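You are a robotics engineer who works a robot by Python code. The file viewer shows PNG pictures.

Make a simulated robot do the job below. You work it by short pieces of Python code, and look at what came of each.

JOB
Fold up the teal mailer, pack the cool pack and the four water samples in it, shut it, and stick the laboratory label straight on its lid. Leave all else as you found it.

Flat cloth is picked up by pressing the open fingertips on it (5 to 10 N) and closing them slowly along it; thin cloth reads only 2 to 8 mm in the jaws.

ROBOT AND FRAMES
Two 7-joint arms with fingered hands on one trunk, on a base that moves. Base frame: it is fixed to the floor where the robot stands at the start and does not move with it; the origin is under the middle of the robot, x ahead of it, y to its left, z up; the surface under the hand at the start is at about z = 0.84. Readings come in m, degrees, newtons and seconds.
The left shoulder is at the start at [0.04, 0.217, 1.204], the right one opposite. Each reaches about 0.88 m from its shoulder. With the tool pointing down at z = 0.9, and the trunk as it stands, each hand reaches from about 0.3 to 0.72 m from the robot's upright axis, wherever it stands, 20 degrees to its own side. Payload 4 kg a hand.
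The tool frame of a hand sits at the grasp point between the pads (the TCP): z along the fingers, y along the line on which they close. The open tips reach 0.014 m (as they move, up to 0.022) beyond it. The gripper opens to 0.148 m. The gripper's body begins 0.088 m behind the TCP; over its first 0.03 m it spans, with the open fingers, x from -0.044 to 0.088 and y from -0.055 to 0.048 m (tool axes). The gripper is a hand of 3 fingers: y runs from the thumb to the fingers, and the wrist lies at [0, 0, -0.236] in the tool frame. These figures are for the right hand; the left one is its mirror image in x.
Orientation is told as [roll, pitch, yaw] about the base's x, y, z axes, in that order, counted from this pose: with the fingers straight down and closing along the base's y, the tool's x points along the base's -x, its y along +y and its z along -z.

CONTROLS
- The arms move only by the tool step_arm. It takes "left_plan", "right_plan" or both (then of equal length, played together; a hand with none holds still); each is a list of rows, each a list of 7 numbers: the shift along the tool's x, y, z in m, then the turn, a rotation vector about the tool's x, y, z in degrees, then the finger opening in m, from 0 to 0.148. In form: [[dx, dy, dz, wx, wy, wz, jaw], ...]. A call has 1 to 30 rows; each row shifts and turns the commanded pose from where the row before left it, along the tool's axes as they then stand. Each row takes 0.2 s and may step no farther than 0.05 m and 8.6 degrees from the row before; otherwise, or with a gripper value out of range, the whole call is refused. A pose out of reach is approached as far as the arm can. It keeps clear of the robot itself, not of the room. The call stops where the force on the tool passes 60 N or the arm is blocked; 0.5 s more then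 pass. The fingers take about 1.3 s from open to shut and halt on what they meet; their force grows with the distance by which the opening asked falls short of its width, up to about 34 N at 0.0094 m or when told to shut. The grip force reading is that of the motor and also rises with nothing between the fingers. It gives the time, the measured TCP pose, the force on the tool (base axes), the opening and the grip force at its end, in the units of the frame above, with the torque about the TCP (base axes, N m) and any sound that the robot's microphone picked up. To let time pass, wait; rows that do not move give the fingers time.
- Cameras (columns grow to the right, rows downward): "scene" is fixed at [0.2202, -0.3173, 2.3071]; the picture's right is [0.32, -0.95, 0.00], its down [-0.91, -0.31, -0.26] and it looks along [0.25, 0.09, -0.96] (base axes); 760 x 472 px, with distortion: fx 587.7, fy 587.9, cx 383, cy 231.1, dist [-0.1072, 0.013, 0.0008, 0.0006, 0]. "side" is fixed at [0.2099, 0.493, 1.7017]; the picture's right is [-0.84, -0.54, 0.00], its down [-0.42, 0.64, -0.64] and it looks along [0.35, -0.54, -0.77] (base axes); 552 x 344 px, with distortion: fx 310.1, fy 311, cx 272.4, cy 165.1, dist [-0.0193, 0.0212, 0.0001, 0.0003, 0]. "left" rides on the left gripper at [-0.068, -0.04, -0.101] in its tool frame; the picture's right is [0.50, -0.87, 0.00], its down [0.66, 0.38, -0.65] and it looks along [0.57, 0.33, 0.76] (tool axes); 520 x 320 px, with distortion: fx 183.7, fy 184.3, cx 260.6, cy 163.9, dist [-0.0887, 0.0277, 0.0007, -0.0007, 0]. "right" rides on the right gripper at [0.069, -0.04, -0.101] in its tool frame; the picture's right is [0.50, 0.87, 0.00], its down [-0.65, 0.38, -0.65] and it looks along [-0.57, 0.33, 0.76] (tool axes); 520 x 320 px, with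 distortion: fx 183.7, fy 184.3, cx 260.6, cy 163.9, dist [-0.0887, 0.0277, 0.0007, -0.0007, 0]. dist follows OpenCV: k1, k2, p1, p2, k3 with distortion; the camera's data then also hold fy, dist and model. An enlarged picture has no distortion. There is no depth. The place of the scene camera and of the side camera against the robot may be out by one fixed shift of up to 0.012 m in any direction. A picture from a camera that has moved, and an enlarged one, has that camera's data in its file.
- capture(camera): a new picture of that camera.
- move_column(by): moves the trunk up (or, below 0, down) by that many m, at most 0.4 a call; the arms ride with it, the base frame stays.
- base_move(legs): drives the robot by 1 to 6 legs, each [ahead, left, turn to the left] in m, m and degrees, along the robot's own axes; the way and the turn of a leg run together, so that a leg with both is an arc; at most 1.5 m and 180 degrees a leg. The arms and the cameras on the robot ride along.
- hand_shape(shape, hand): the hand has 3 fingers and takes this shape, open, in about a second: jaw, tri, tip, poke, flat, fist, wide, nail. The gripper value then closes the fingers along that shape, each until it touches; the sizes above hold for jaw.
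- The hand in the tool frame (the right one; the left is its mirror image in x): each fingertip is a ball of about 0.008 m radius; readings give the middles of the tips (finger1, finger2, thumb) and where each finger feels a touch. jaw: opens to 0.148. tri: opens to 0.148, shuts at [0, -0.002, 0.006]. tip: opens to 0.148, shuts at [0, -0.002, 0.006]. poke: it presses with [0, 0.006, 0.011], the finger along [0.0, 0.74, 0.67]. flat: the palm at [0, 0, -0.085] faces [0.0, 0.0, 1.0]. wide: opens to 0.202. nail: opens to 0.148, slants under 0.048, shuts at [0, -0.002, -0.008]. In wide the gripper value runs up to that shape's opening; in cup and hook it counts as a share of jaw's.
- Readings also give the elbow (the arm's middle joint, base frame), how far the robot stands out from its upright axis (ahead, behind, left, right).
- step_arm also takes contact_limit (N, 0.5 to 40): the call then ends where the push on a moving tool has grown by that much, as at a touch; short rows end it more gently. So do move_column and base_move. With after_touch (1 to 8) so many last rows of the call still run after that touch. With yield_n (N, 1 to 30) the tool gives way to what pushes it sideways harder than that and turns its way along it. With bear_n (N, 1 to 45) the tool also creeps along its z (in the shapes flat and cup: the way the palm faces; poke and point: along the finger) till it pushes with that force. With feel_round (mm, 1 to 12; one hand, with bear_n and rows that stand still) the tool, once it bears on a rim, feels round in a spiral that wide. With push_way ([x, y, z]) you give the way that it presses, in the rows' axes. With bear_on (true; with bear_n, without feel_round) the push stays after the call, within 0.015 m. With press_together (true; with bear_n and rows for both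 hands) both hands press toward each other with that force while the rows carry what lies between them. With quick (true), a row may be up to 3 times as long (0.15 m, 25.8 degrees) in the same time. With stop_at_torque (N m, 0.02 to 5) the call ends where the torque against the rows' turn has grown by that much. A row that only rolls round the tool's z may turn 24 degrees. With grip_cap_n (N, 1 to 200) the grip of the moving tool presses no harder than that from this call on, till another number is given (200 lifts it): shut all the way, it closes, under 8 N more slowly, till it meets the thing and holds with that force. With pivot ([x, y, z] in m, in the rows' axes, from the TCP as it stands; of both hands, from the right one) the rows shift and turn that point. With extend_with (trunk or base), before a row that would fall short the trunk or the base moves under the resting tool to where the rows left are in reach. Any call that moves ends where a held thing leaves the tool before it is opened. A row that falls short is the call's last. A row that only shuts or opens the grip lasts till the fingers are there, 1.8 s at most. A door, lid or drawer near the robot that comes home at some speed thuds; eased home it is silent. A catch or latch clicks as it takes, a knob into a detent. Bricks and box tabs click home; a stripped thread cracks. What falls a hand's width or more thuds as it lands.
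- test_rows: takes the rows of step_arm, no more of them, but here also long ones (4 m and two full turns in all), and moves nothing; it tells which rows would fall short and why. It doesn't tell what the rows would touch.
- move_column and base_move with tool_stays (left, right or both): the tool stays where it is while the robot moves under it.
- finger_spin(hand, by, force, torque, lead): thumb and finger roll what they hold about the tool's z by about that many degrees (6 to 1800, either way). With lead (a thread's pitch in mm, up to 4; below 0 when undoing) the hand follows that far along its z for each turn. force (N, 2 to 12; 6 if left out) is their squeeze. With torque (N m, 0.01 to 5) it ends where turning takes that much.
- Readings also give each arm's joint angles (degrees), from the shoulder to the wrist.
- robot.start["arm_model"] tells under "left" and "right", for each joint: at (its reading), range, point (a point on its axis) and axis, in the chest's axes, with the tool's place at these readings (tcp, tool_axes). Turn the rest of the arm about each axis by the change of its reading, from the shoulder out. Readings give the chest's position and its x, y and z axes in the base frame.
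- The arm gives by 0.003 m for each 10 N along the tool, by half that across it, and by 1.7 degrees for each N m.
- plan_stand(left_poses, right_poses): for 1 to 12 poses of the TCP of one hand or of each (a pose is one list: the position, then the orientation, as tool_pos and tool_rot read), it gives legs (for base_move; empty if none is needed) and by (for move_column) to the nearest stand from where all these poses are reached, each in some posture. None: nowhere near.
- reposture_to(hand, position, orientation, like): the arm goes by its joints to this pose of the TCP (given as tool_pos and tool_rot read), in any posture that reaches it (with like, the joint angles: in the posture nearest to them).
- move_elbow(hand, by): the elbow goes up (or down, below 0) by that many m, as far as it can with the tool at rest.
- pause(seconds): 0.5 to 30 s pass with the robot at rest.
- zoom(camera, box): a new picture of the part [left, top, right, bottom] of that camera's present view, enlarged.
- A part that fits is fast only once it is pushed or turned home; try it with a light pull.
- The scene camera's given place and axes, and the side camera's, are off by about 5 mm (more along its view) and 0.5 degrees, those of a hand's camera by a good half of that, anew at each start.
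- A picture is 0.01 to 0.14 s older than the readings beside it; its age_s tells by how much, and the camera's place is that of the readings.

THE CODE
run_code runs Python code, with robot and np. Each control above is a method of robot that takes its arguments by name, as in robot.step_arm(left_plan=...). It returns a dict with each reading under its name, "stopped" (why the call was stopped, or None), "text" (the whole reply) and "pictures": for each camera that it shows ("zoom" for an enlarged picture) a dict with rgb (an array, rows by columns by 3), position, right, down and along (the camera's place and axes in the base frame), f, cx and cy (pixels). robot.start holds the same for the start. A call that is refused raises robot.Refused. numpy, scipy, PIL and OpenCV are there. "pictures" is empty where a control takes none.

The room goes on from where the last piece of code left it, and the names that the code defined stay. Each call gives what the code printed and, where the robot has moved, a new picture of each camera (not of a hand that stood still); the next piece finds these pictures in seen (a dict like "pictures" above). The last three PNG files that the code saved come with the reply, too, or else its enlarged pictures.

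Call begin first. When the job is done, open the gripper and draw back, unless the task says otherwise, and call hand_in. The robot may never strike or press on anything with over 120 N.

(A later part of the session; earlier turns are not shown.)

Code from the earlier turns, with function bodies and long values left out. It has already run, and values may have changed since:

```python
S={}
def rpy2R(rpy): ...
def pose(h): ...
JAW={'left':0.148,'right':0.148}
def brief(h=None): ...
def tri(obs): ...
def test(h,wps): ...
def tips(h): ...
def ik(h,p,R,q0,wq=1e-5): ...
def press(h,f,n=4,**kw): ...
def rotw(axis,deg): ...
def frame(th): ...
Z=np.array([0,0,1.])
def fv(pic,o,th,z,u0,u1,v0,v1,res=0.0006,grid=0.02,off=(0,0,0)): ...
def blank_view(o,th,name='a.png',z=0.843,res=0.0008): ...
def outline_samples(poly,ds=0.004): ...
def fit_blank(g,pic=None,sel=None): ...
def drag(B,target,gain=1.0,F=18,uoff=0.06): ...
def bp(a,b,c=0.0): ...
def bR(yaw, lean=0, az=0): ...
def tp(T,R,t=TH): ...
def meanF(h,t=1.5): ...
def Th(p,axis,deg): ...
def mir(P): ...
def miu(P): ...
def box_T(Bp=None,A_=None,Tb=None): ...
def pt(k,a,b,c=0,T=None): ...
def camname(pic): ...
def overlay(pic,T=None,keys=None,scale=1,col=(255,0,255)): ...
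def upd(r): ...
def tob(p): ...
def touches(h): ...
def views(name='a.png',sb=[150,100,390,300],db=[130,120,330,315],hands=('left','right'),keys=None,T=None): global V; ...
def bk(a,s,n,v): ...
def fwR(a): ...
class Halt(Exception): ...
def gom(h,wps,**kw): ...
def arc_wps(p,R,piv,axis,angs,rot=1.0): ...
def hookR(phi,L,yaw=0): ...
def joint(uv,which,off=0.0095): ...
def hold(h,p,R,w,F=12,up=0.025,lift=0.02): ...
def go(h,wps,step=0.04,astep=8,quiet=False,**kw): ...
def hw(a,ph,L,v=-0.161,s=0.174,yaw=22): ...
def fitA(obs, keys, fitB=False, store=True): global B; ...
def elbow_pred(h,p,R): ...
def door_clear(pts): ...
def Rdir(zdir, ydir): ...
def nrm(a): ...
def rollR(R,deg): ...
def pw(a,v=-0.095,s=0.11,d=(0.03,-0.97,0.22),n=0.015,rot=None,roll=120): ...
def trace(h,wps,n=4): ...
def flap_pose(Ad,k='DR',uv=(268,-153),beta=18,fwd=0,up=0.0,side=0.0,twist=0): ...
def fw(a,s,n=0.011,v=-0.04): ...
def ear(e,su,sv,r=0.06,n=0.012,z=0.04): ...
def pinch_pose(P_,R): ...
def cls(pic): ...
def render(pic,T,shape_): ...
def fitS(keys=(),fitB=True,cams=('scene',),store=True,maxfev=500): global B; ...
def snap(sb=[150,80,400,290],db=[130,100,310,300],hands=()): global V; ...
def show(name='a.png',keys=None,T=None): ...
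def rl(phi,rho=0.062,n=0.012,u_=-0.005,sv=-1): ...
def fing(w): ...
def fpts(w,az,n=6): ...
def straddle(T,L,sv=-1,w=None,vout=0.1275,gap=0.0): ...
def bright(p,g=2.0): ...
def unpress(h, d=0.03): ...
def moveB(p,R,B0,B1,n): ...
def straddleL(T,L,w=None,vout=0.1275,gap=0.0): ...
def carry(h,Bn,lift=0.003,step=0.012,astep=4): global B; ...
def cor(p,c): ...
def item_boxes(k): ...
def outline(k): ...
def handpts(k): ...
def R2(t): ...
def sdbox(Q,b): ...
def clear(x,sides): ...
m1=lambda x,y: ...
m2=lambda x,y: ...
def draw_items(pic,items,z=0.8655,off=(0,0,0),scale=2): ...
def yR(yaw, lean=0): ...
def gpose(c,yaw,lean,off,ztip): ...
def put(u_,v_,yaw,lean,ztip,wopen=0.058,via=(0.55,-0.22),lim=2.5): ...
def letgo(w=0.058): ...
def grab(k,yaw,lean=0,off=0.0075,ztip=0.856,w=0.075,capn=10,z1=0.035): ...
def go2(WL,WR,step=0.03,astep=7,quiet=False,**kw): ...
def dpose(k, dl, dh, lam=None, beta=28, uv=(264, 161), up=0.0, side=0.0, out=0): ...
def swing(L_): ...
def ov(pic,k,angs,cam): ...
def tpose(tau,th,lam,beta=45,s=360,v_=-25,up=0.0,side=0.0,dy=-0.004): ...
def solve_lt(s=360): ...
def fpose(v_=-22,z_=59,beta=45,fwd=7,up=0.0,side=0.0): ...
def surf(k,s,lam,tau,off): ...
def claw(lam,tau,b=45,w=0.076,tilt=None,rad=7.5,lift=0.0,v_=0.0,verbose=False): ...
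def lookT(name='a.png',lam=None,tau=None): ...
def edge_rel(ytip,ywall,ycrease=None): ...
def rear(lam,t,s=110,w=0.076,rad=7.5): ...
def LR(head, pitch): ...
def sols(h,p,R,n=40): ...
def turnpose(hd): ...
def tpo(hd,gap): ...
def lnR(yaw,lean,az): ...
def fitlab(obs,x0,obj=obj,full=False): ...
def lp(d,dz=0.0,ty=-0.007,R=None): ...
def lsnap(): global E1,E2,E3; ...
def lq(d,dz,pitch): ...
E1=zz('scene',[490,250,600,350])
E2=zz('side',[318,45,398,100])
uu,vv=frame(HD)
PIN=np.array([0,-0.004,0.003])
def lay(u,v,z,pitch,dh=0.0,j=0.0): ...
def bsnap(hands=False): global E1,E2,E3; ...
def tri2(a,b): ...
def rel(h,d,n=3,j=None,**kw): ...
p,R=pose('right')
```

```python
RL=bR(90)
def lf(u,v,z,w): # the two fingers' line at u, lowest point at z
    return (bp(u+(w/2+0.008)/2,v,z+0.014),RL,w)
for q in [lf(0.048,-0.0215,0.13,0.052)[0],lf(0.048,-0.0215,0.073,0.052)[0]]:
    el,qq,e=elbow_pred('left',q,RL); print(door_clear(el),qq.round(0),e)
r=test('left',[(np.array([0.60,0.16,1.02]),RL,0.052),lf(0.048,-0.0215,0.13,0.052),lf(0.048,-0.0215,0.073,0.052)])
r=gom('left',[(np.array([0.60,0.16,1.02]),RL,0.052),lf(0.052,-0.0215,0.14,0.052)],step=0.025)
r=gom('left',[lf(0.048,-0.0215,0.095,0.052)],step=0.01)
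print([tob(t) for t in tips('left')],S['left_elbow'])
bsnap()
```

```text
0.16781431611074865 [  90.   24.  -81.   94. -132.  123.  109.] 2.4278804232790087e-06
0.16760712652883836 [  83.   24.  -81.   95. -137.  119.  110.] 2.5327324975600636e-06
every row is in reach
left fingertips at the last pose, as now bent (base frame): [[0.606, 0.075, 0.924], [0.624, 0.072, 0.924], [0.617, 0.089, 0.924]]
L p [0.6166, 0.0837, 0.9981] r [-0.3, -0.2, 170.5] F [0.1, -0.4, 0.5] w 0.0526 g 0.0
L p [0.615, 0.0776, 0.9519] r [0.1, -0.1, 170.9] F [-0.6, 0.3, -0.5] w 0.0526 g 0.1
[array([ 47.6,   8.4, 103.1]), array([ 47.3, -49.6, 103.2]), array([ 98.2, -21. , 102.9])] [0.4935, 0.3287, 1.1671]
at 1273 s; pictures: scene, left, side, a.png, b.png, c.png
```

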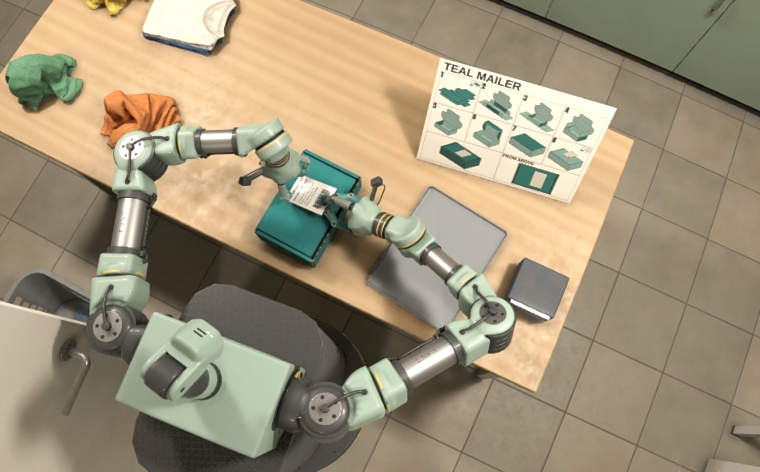

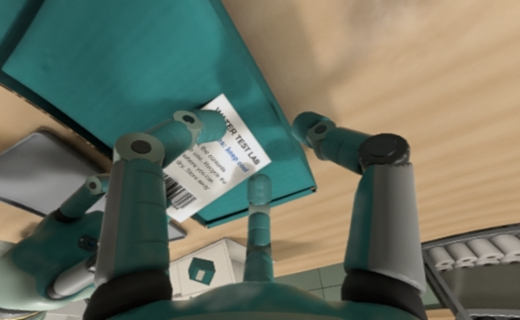

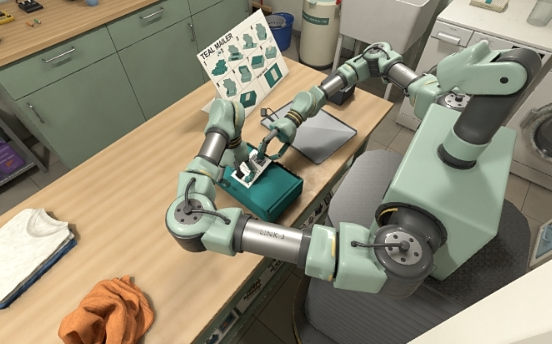

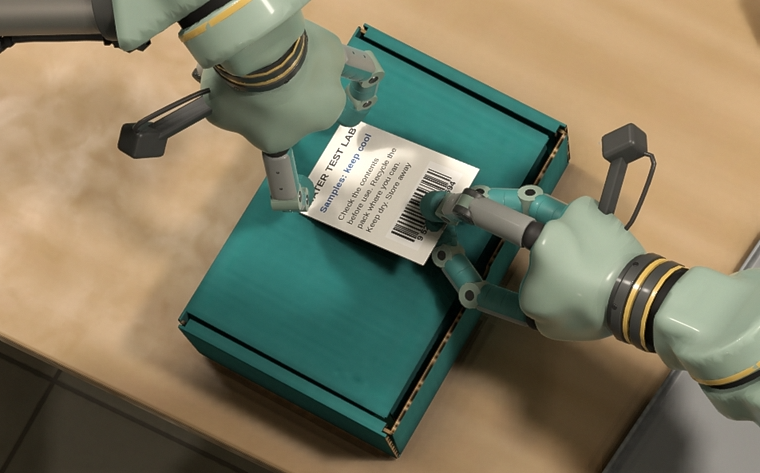

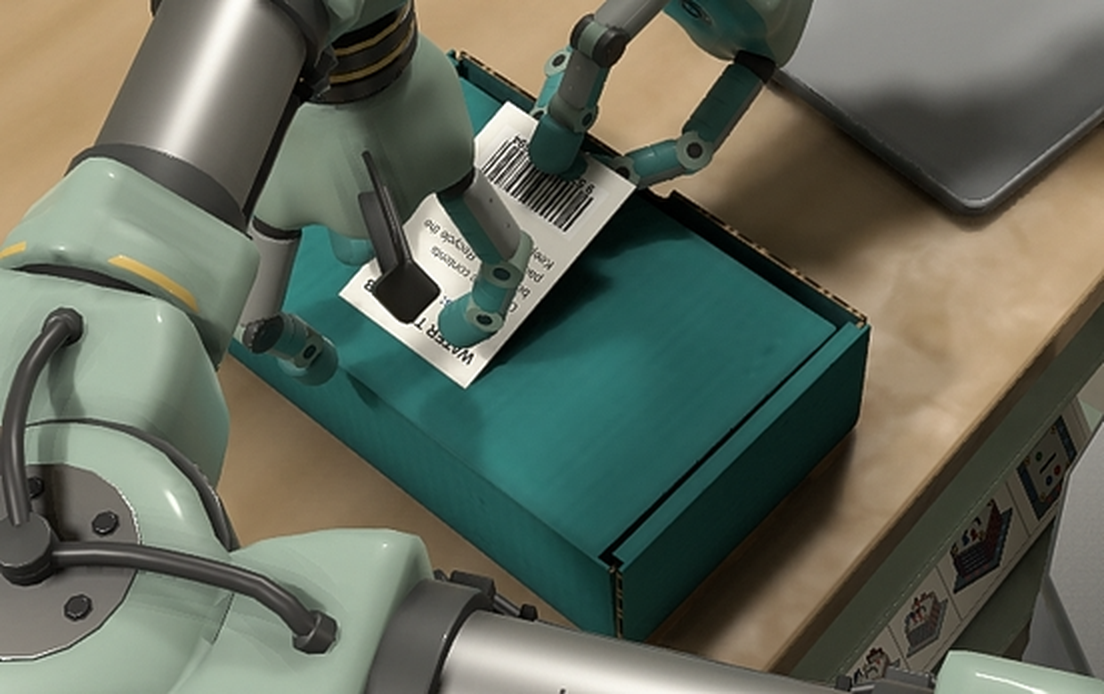

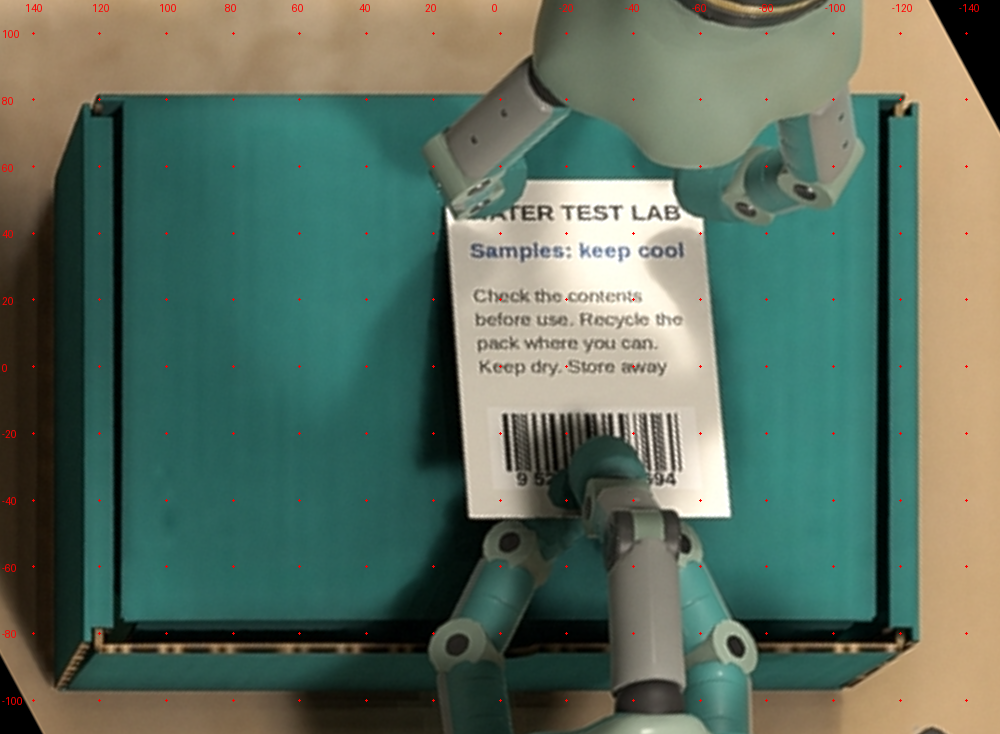

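```python
r=rel('left',-0.012*Z,3)
r=rel('left',-0.016*Z,12,contact_limit=2.5)
print([tob(t) for t in tips('left')],touches('left'))
r=press('left',6,n=6,bear_on=True)
print([tob(t) for t in tips('left')],touches('left')); brief('right')
bsnap()
```

```text
L p [0.6156, 0.0757, 0.9376] r [0.1, 0.0, 170.9] F [-0.8, 0.9, 0.2] w 0.0526 g 0.0
L p [0.6152, 0.0769, 0.934] r [0.2, -0.1, 170.9] F [0.4, 0.8, 1.8] w 0.0528 g 0.1
STOPPED stopped in row 6 (left hand): the force on the tool changed by as much as was asked; the commanded pose now lies on the row's line, as far along as the tool got
[array([46.9,  8.1, 85.2]), array([ 46.6, -49.9,  85.3]), array([ 97.5, -21.3,  85. ])] [[42.0, 5.1, 75.8], [43.5, -48.5, 75.6], None]
L p [0.6153, 0.0768, 0.9341] r [0.1, 0.0, 171.1] F [-0.2, 2.1, 4.8] w 0.0518 g 0.1
left_touch: [[-0.0256, 0.0209, 0.015], [0.026, 0.021, 0.0153], -] | right_touch: [-, -, [0.0, -0.0033, 0.0037]] | left joints allow a turn about the tool's z of: [290.0, -80.0]
[array([46.8,  7.9, 85.2]), array([ 46.6, -50.1,  85.4]), array([ 97.4, -21.3,  85.1])] [[42.6, 4.4, 76.1], [42.8, -47.2, 75.8], None]
R p [0.5981, -0.0346, 0.9443] r [-72.2, 0.4, 171.2] F [0.6, -1.3, -0.1] w 0.0092 g 17.7
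at 1277 s; pictures: scene, left, side, a.png, b.png, c.png
```

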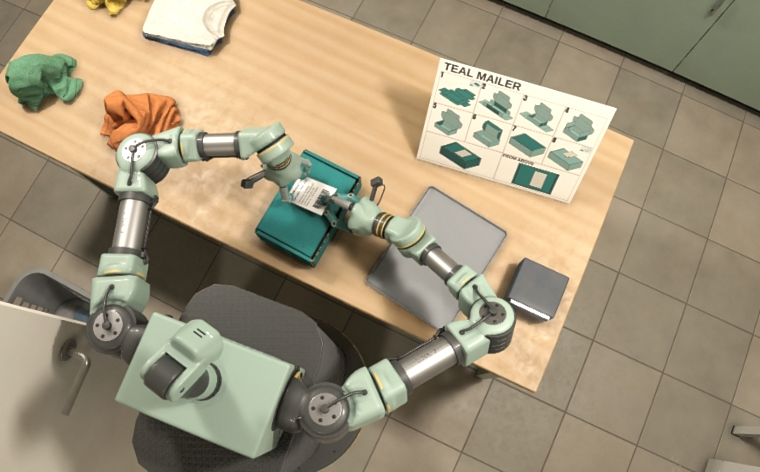

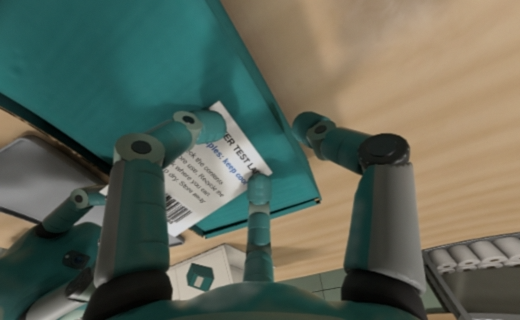

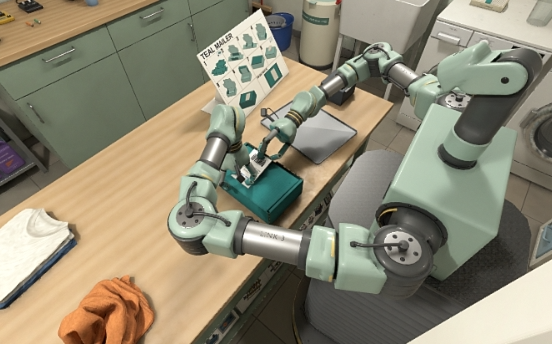

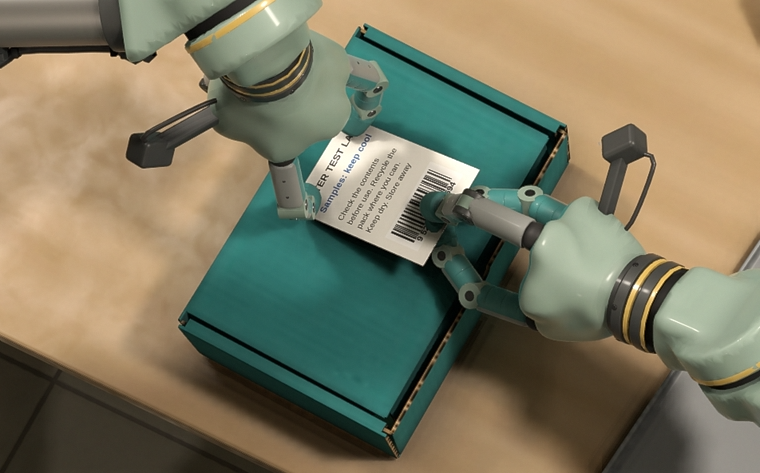

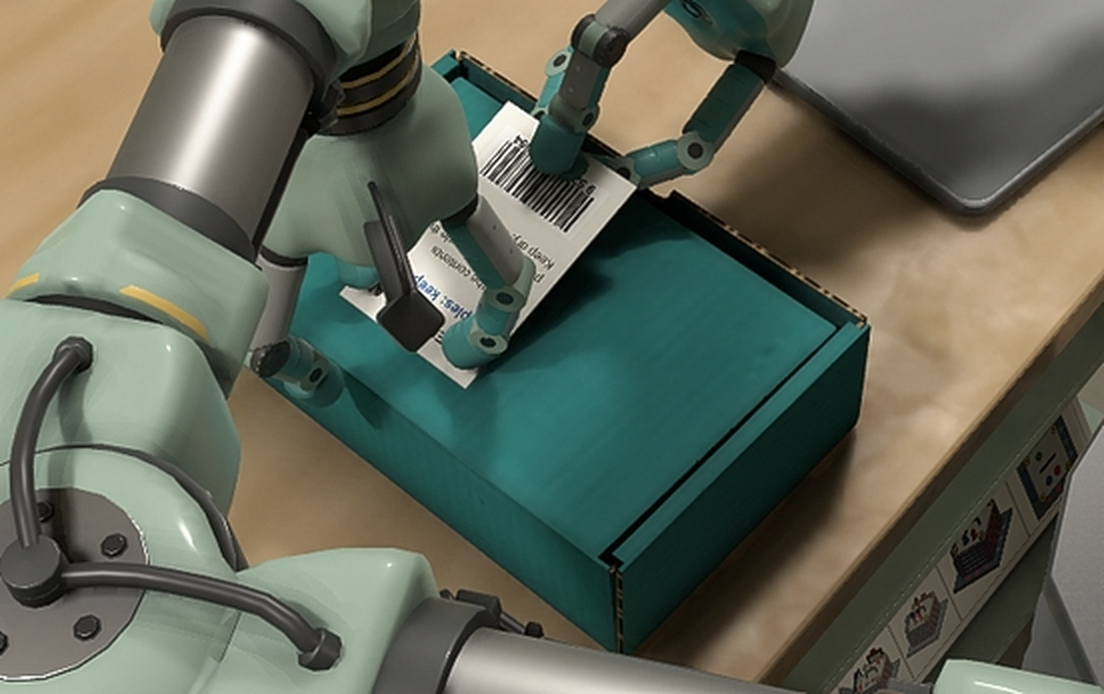

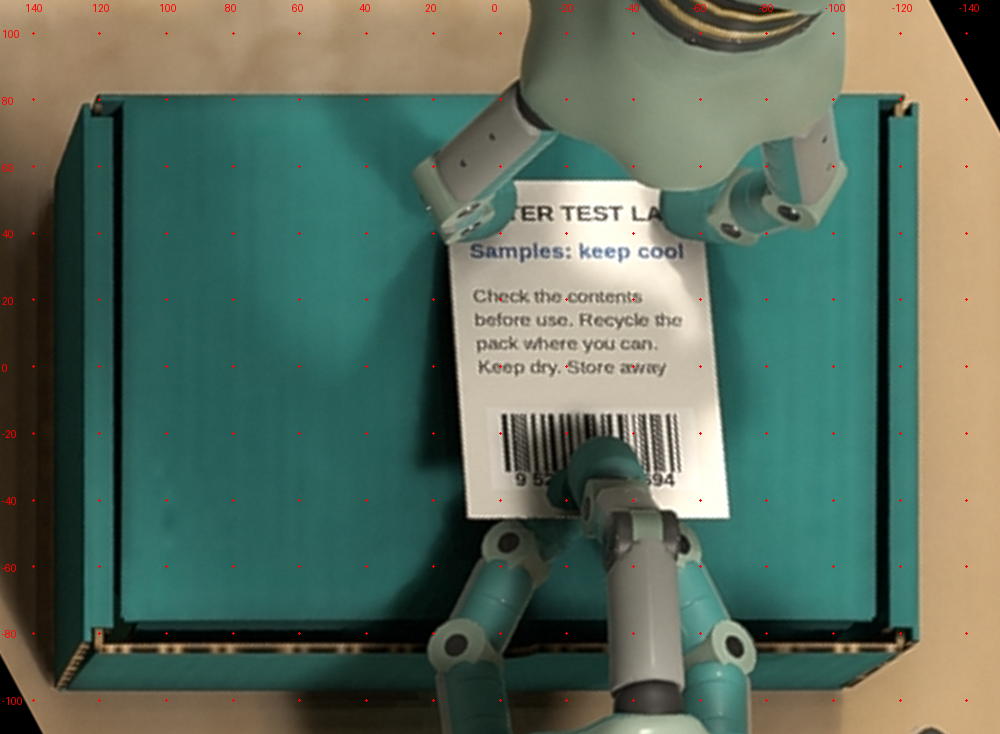

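```python
p,R=pose('right')
r=upd(robot.step_arm(right_plan=[[0,-0.0004,-0.0005,0,0,0,w] for w in (0.008,0.012,0.016,0.02,0.022,0.022,0.022)])); JAW['right']=0.022; brief(); print(r['stopped'],touches('right'))
r=rel('right',-0.03*R[:,2],10); print(touches('right'))
r=rel('right',-0.03*uu+0.03*Z,4); brief('left'); print(touches('left'))
bsnap()
```

```text
L p [0.6171, 0.0771, 0.9324] r [0.3, 0.1, 171.0] F [-0.5, 1.4, 6.0] w 0.0529 g 0.0
R p [0.5975, -0.0361, 0.9476] r [-72.0, 0.4, 171.2] F [0.5, -0.8, -1.1] w 0.0213 g 0.0
None [None, [-46.1, -4.6, 99.7], None]
R p [0.5925, -0.0653, 0.9573] r [-72.0, 0.4, 171.2] F [0.2, 0.3, 0.3] w 0.0209 g 0.1
[]
R p [0.5897, -0.0946, 0.987] r [-72.0, 0.4, 171.2] F [0.3, 0.4, 0.4] w 0.0209 g 0.0
L p [0.6165, 0.0761, 0.9303] r [0.3, 0.2, 171.0] F [-0.8, 1.1, 7.3] w 0.0513 g 0.2
[[49.6, 8.9, 72.5], [51.1, -53.2, 72.3], None]
at 1284 s; pictures: scene, right, left, side, a.png, b.png, c.png
```

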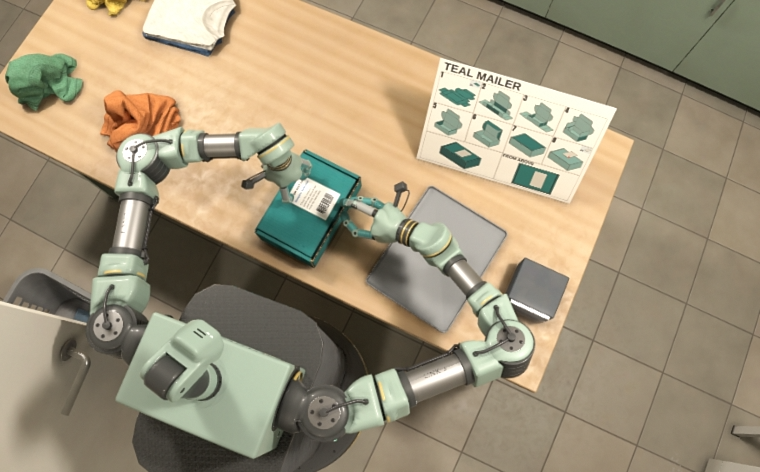

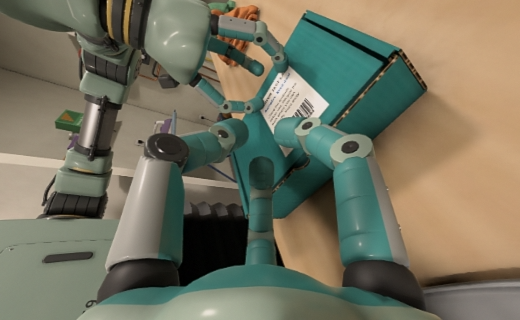

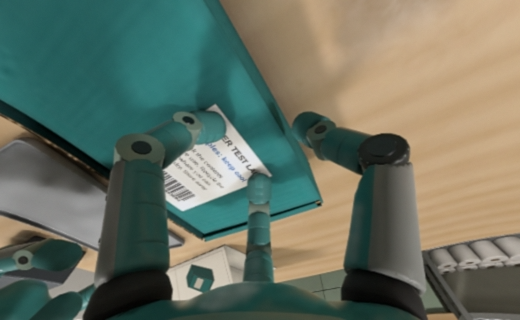

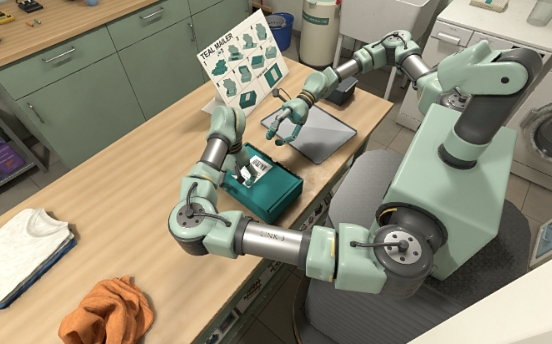

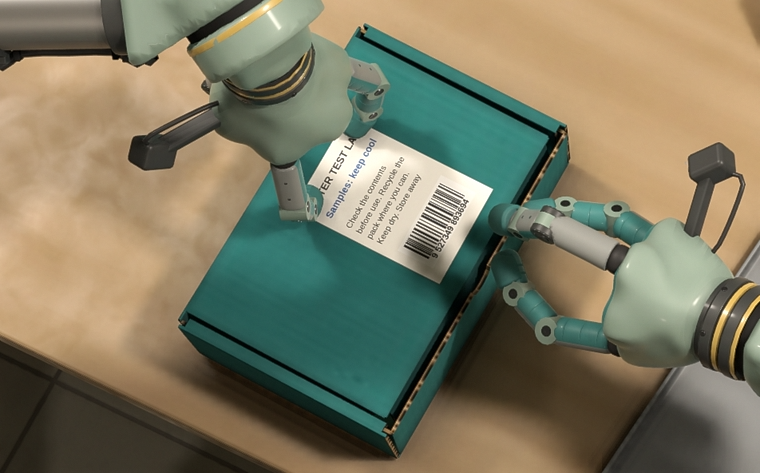

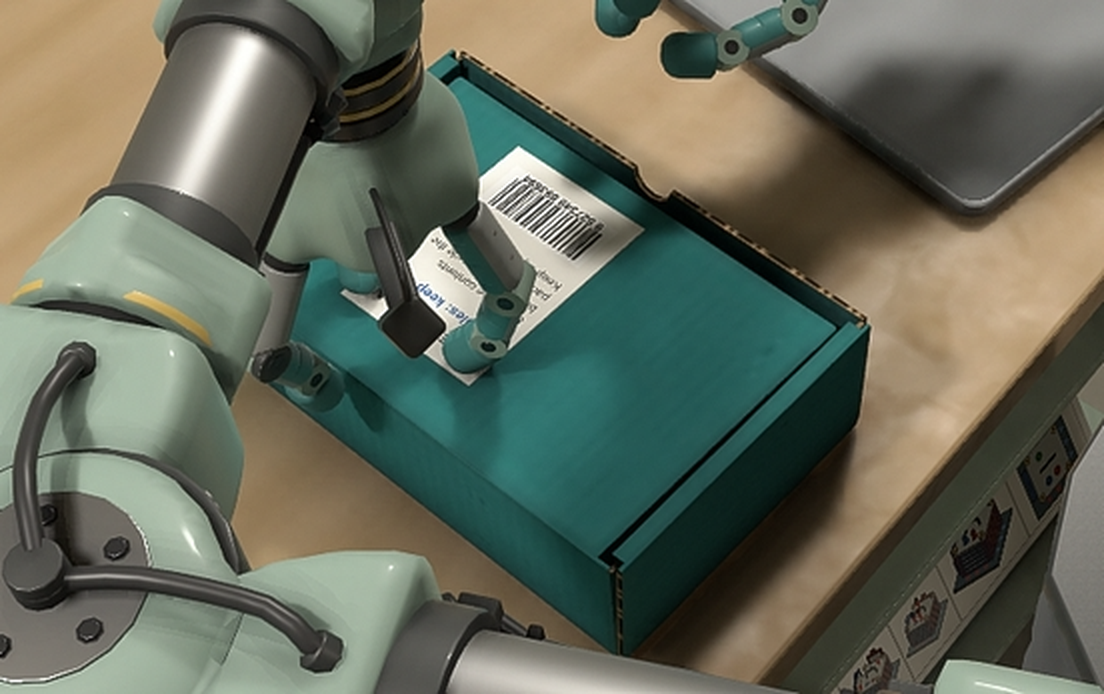

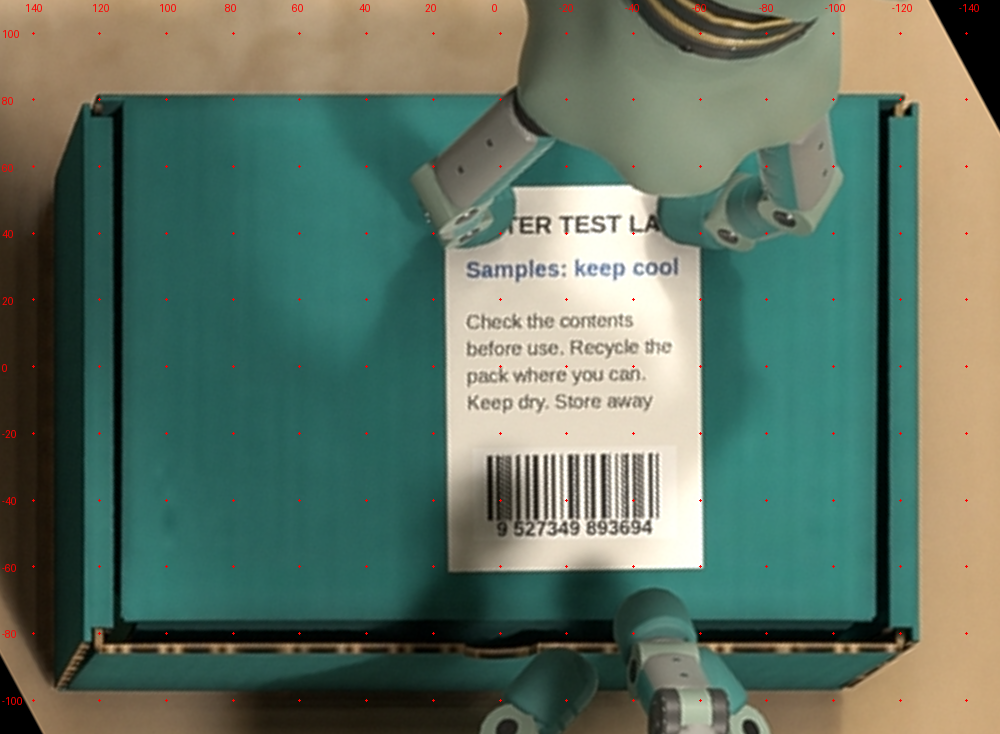

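```python
r=gom('right',[(np.array([0.60,-0.20,1.06]),LR(70,25),0.03)],step=0.025)
unpress('left')
r=rel('left',0.012*Z,4)
print(touches('left'))
r=gom('left',[(bp(0.03,-0.0225,0.073+0.014+0.014),RL,0.004,5)],step=0.01)
def dab(u,v,F=7,R=None,n=4,w=0.004):
    R=RL if R is None else R
    zl=0.0725+ (u-0.05)*0.035
    r=go('left',[(bp(u,v,zl+0.014+0.008),R,w)],step=0.012,quiet=True)
    if r['stopped']: raise Halt(r['stopped'])
    r=go('left',[(bp(u,v,zl+0.014+0.002),R,w)],step=0.004,quiet=True)
    r=upd(robot.step_arm(left_plan=[[0,0,0,0,0,0,w]]*n,bear_n=F))
    p,_=pose('left'); t=touches('left')
    print('dab',round(u*1000),round(v*1000),'tcp',tob(p),'Fz',S['left_contact_force'][2],'touch',sum(x is not None for x in t),r['stopped'] or '',[l for l in r['text'].split('\n') if 'heard' in l])
    go('left',[(bp(u,v,zl+0.014+0.009),R,w)],step=0.006,quiet=True)
    return tob(p)[2]-(zl+0.014)*1000
for v in (-0.0225,0.004,-0.049): dz=dab(0.042,v)
bsnap()
```

```text
R p [0.5974, -0.203, 1.0607] r [-65.3, -0.1, 160.0] F [-0.3, 0.7, -0.1] w 0.0284 g 0.1
L p [0.6147, 0.0746, 0.9688] r [0.1, 0.1, 170.9] F [0.3, -0.3, 0.2] w 0.0532 g 0.1
[]
L p [0.6118, 0.044, 0.9449] r [0.1, -0.3, 170.5] F [-0.4, -1.3, 0.4] w 0.0097 g 4.0
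dab 42 -22 tcp [ 41.7 -23.3  86.8] Fz 8.1 touch 1  []
dab 42 4 tcp [42.2  4.  86.7] Fz 7.7 touch 2  []
dab 42 -49 tcp [ 43.2 -49.6  86.2] Fz 7.7 touch 1  []
at 1302 s; pictures: scene, right, left, side, a.png, b.png, c.png
```

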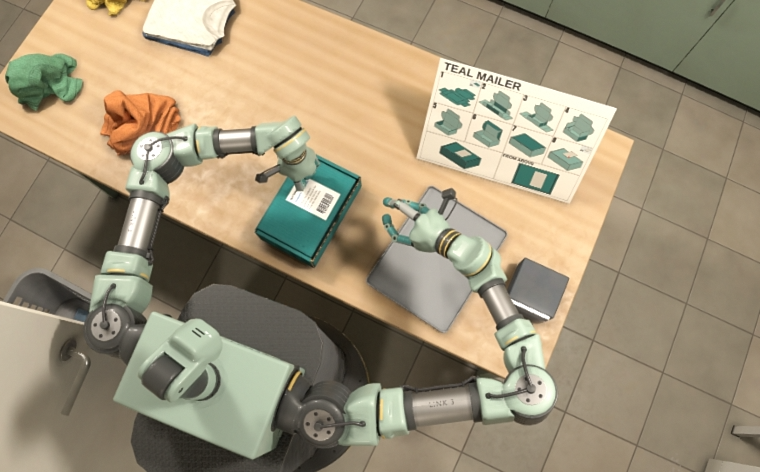

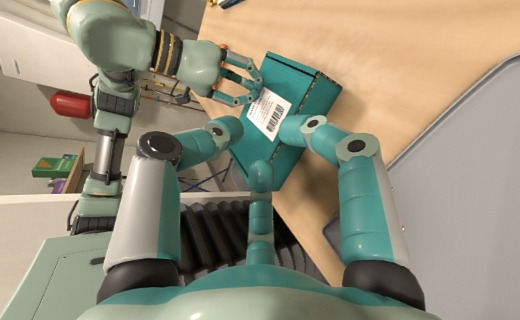

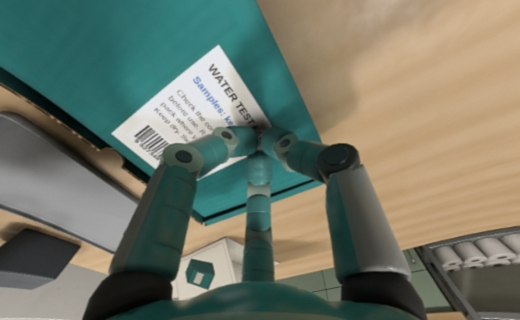

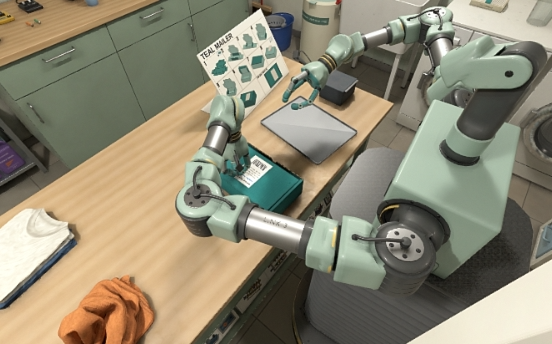

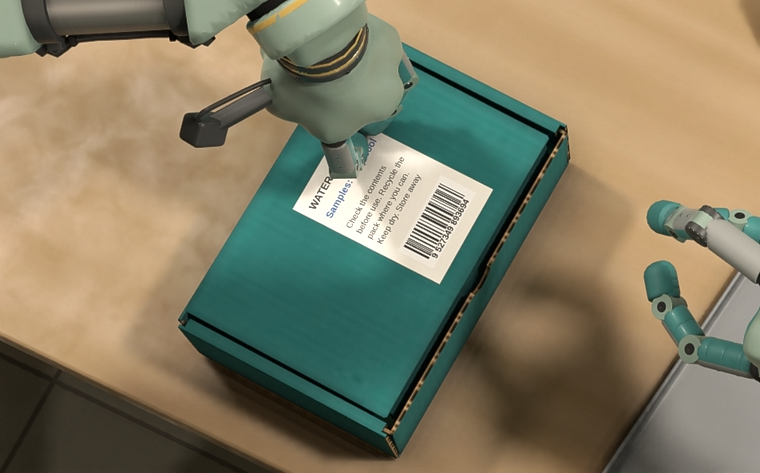

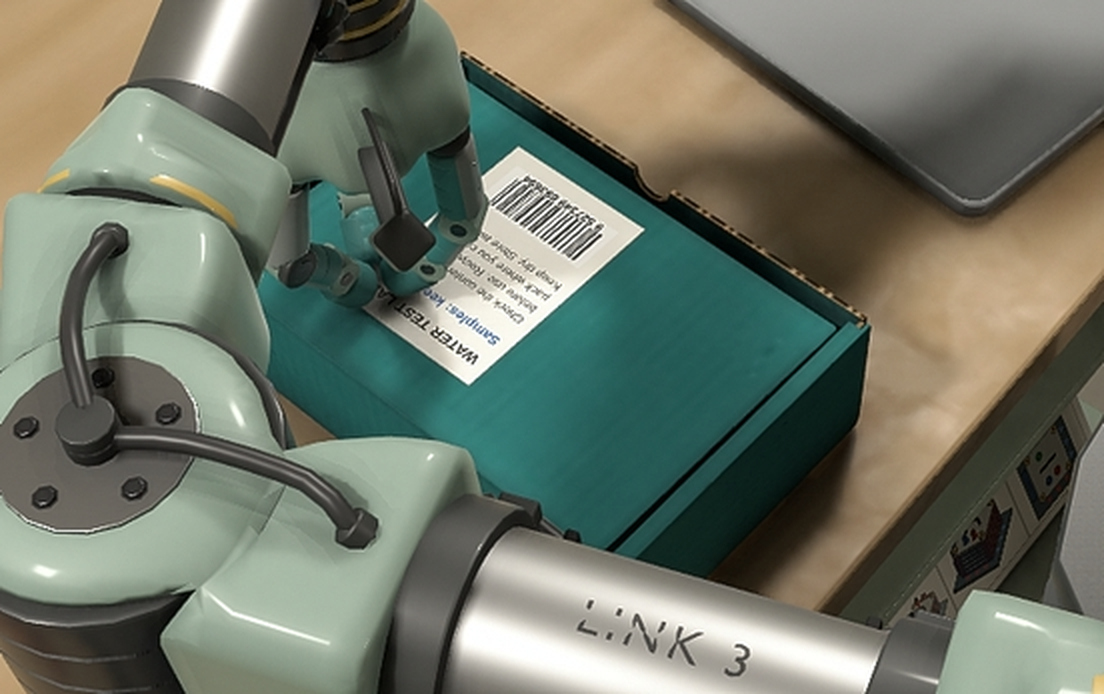

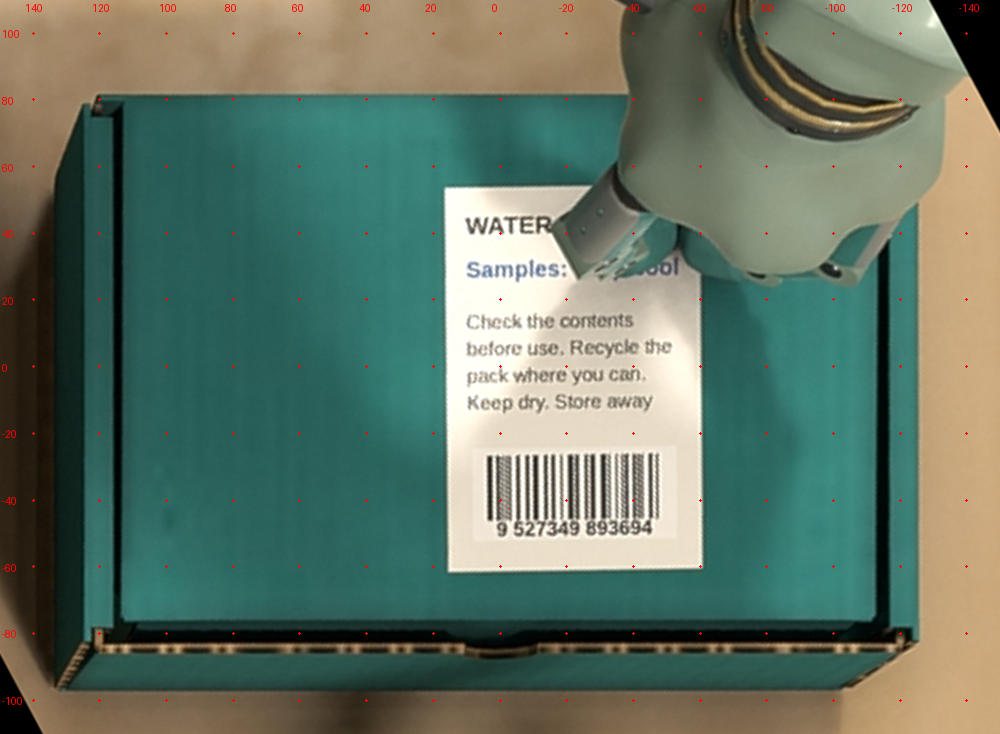

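```python
RD=bR(90,2,180)
stop=False
for i,u in enumerate((0.027,0.010,-0.007)):
    vs=[-0.051,-0.032,-0.013,0.006]
    for v in (vs if i%2==0 else vs[::-1]):
        dz=dab(u,v,7,RD)
        if dz<-4: stop=True;break
    if stop: break
print(S['left_joint angles'],S['left_elbow'])
bsnap()
```

```text
dab 27 -51 tcp [ 27.5 -51.2  85.7] Fz 7.2 touch 3  []
dab 27 -32 tcp [ 26.7 -33.3  86.2] Fz 7.1 touch 2  []
dab 27 -13 tcp [ 27.1 -14.2  86.4] Fz 7.6 touch 2  []
dab 27 6 tcp [27.5  3.9 85.4] Fz 7.6 touch 3  []
dab 10 6 tcp [10.6  6.5 86.9] Fz 7.2 touch 3  []
dab 10 -13 tcp [  9.  -13.4  85. ] Fz 6.4 touch 3  []
dab 10 -32 tcp [  9.  -33.7  86.5] Fz 8.5 touch 3  []
dab 10 -51 tcp [  9.4 -51.8  85.4] Fz 7.4 touch 3  []
dab -7 -51 tcp [ -7.6 -52.   86. ] Fz 8.5 touch 3  []
dab -7 -32 tcp [ -7.5 -30.5  85.8] Fz 9.2 touch 3  []
dab -7 -13 tcp [ -7.3 -13.5  85.5] Fz 5.1 touch 3  []
dab -7 6 tcp [-8.5  7.7 85. ] Fz 7.7 touch 3  []
[86.0, 15.8, -87.4, 98.2, -132.6, 115.1, 124.5] [0.5047, 0.2745, 1.164]
at 1351 s; pictures: scene, left, side, a.png, b.png, c.png
```

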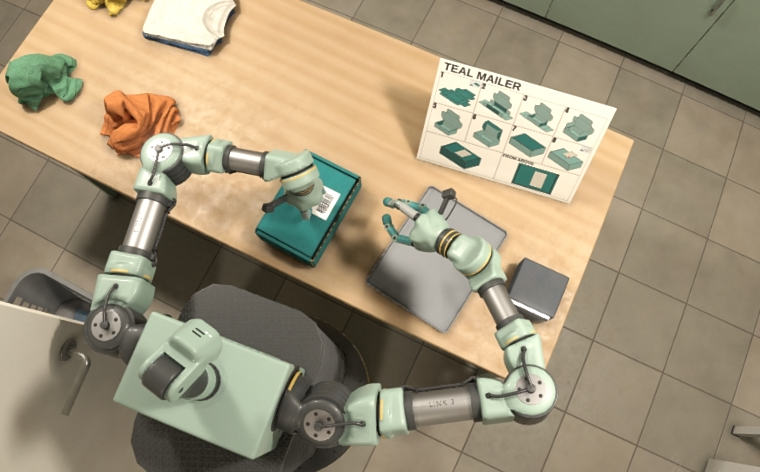

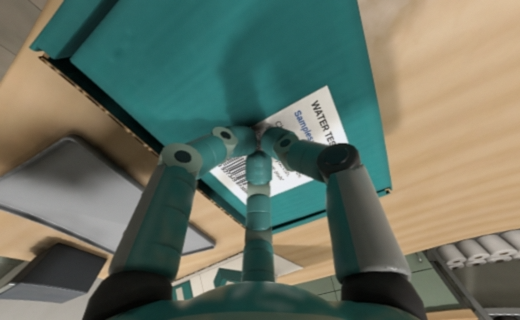

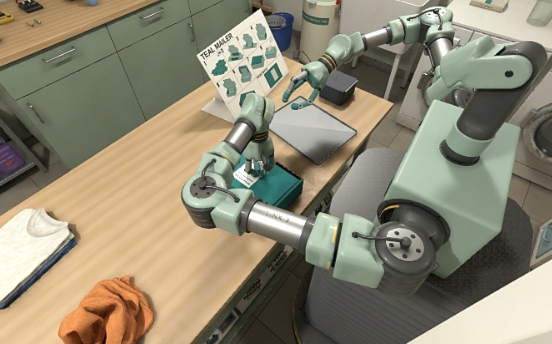

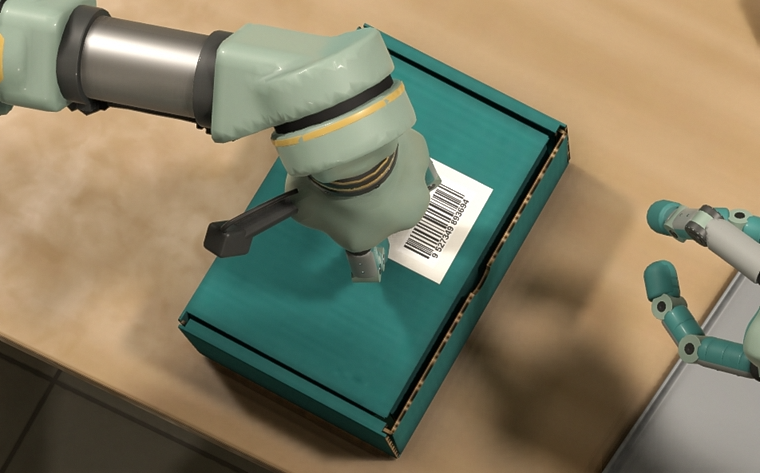

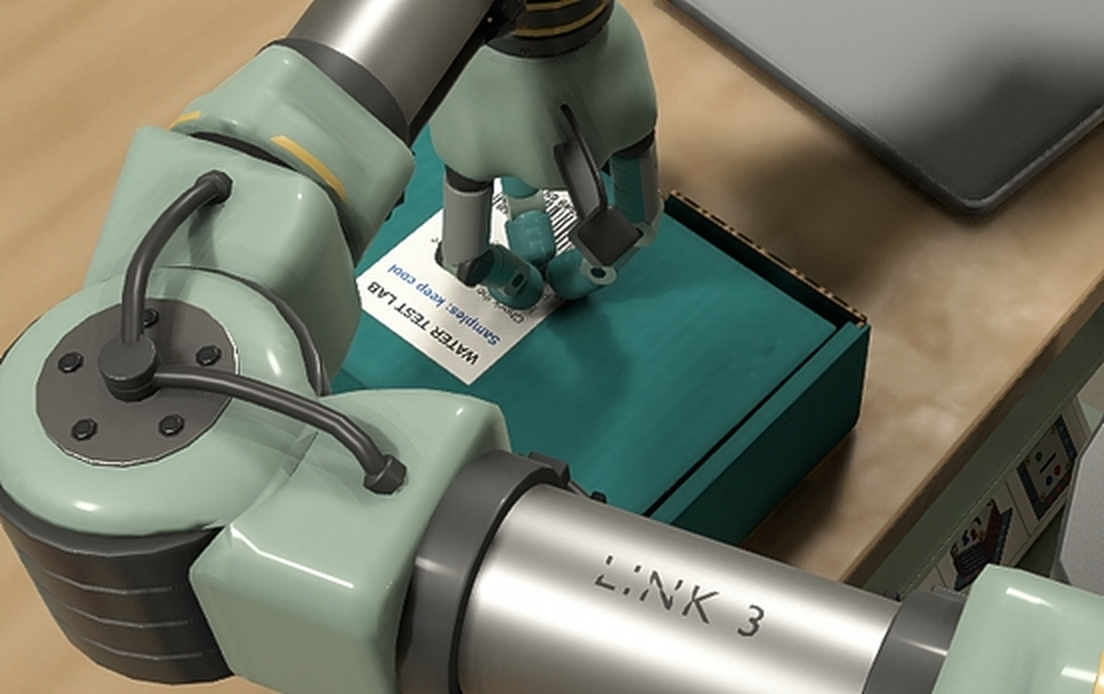

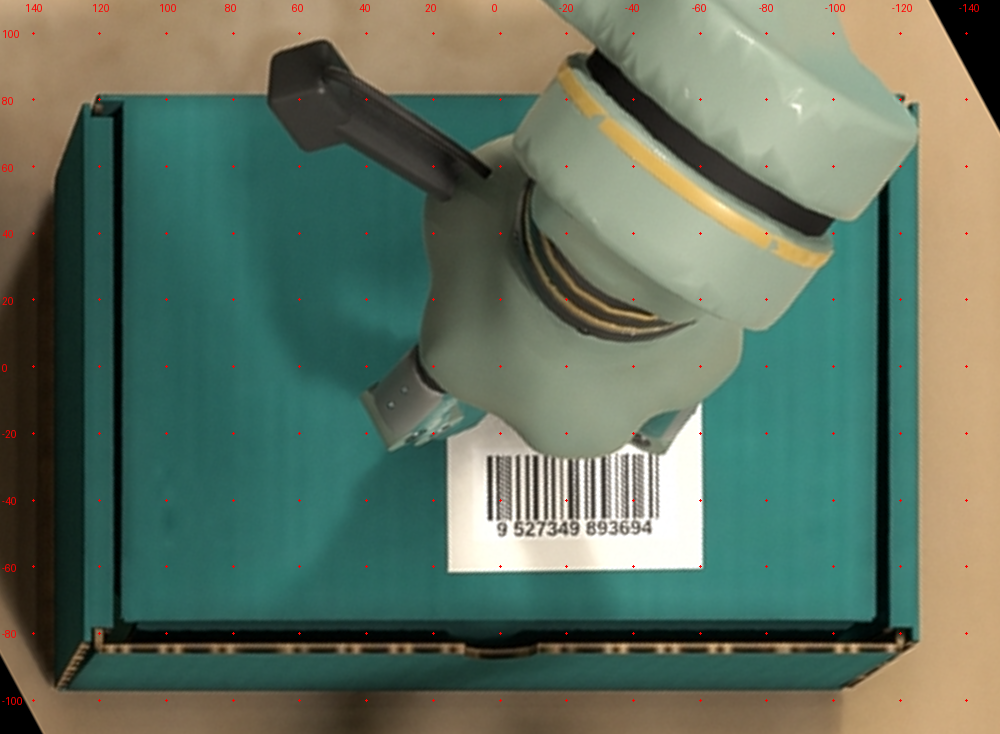

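```python
stop=False
for i,u in enumerate((-0.024,-0.040,-0.054)):
    vs=[0.006,-0.013,-0.032,-0.051]
    for v in (vs if i%2==0 else vs[::-1]):
        dz=dab(u,v,7,RD)
        if dz<-4: stop=True;break
    if stop: break
r=rel('left',0.01*Z,2)
r=gom('left',[(bp(0.045,-0.052,0.105),RD,0.004)],step=0.02)
for v in (-0.052,-0.033,-0.013,0.007): dz=dab(0.045,v,7,RD)
r=gom('left',[(bp(0.05,0.0,0.16),RL,0.004),(np.array([0.60,0.24,1.04]),rpy2R([0,0,120]),0.03)],step=0.03)
print(S['left_elbow'])
bsnap()
```

```text
dab -24 6 tcp [-23.9   5.1  84.6] Fz 7.0 touch 3  []
dab -24 -13 tcp [-23.5 -13.7  84.1] Fz 9.3 touch 2  []
dab -24 -32 tcp [-23.1 -31.9  85.5] Fz 8.7 touch 3  []
dab -24 -51 tcp [-27.1 -50.7  84.4] Fz 7.6 touch 2  []
dab -40 -51 tcp [-40.3 -51.2  84. ] Fz 7.4 touch 3  []
dab -40 -32 tcp [-39.6 -31.5  84.4] Fz 8.6 touch 3  []
dab -40 -13 tcp [-40.9 -12.9  84.7] Fz 8.5 touch 3  []
dab -40 6 tcp [-40.9   6.7  84.8] Fz 9.0 touch 2  []
dab -54 6 tcp [-54.4   5.4  85. ] Fz 8.8 touch 3  []
dab -54 -13 tcp [-54.1 -15.6  84.1] Fz 6.4 touch 1  []
dab -54 -32 tcp [-53.5 -32.2  85. ] Fz 7.3 touch 2  []
dab -54 -51 tcp [-55.  -53.   84.8] Fz 8.7 touch 2  []
L p [0.6258, -0.0412, 0.9409] r [-2.0, 0.1, 170.6] F [1.6, -0.1, 0.0] w 0.0044 g 0.0
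L p [0.6407, 0.051, 0.9477] r [-1.9, 0.0, 170.5] F [-0.3, -0.2, -0.5] w 0.0044 g 0.1
dab 45 -52 tcp [ 44.5 -53.3  87.4] Fz 8.6 touch 2  []
dab 45 -33 tcp [ 44.7 -31.5  86.7] Fz 8.1 touch 3  []
dab 45 -13 tcp [ 45.2 -13.3  87.3] Fz 8.0 touch 2  []
dab 45 7 tcp [43.5  7.7 87.4] Fz 6.8 touch 3  []
L p [0.6005, 0.2409, 1.0372] r [-0.2, 0.3, 120.0] F [-0.6, -0.6, 0.5] w 0.03 g 0.0
[0.4116, 0.4518, 1.2595]
at 1419 s; pictures: scene, left, side, a.png, b.png, c.png
```

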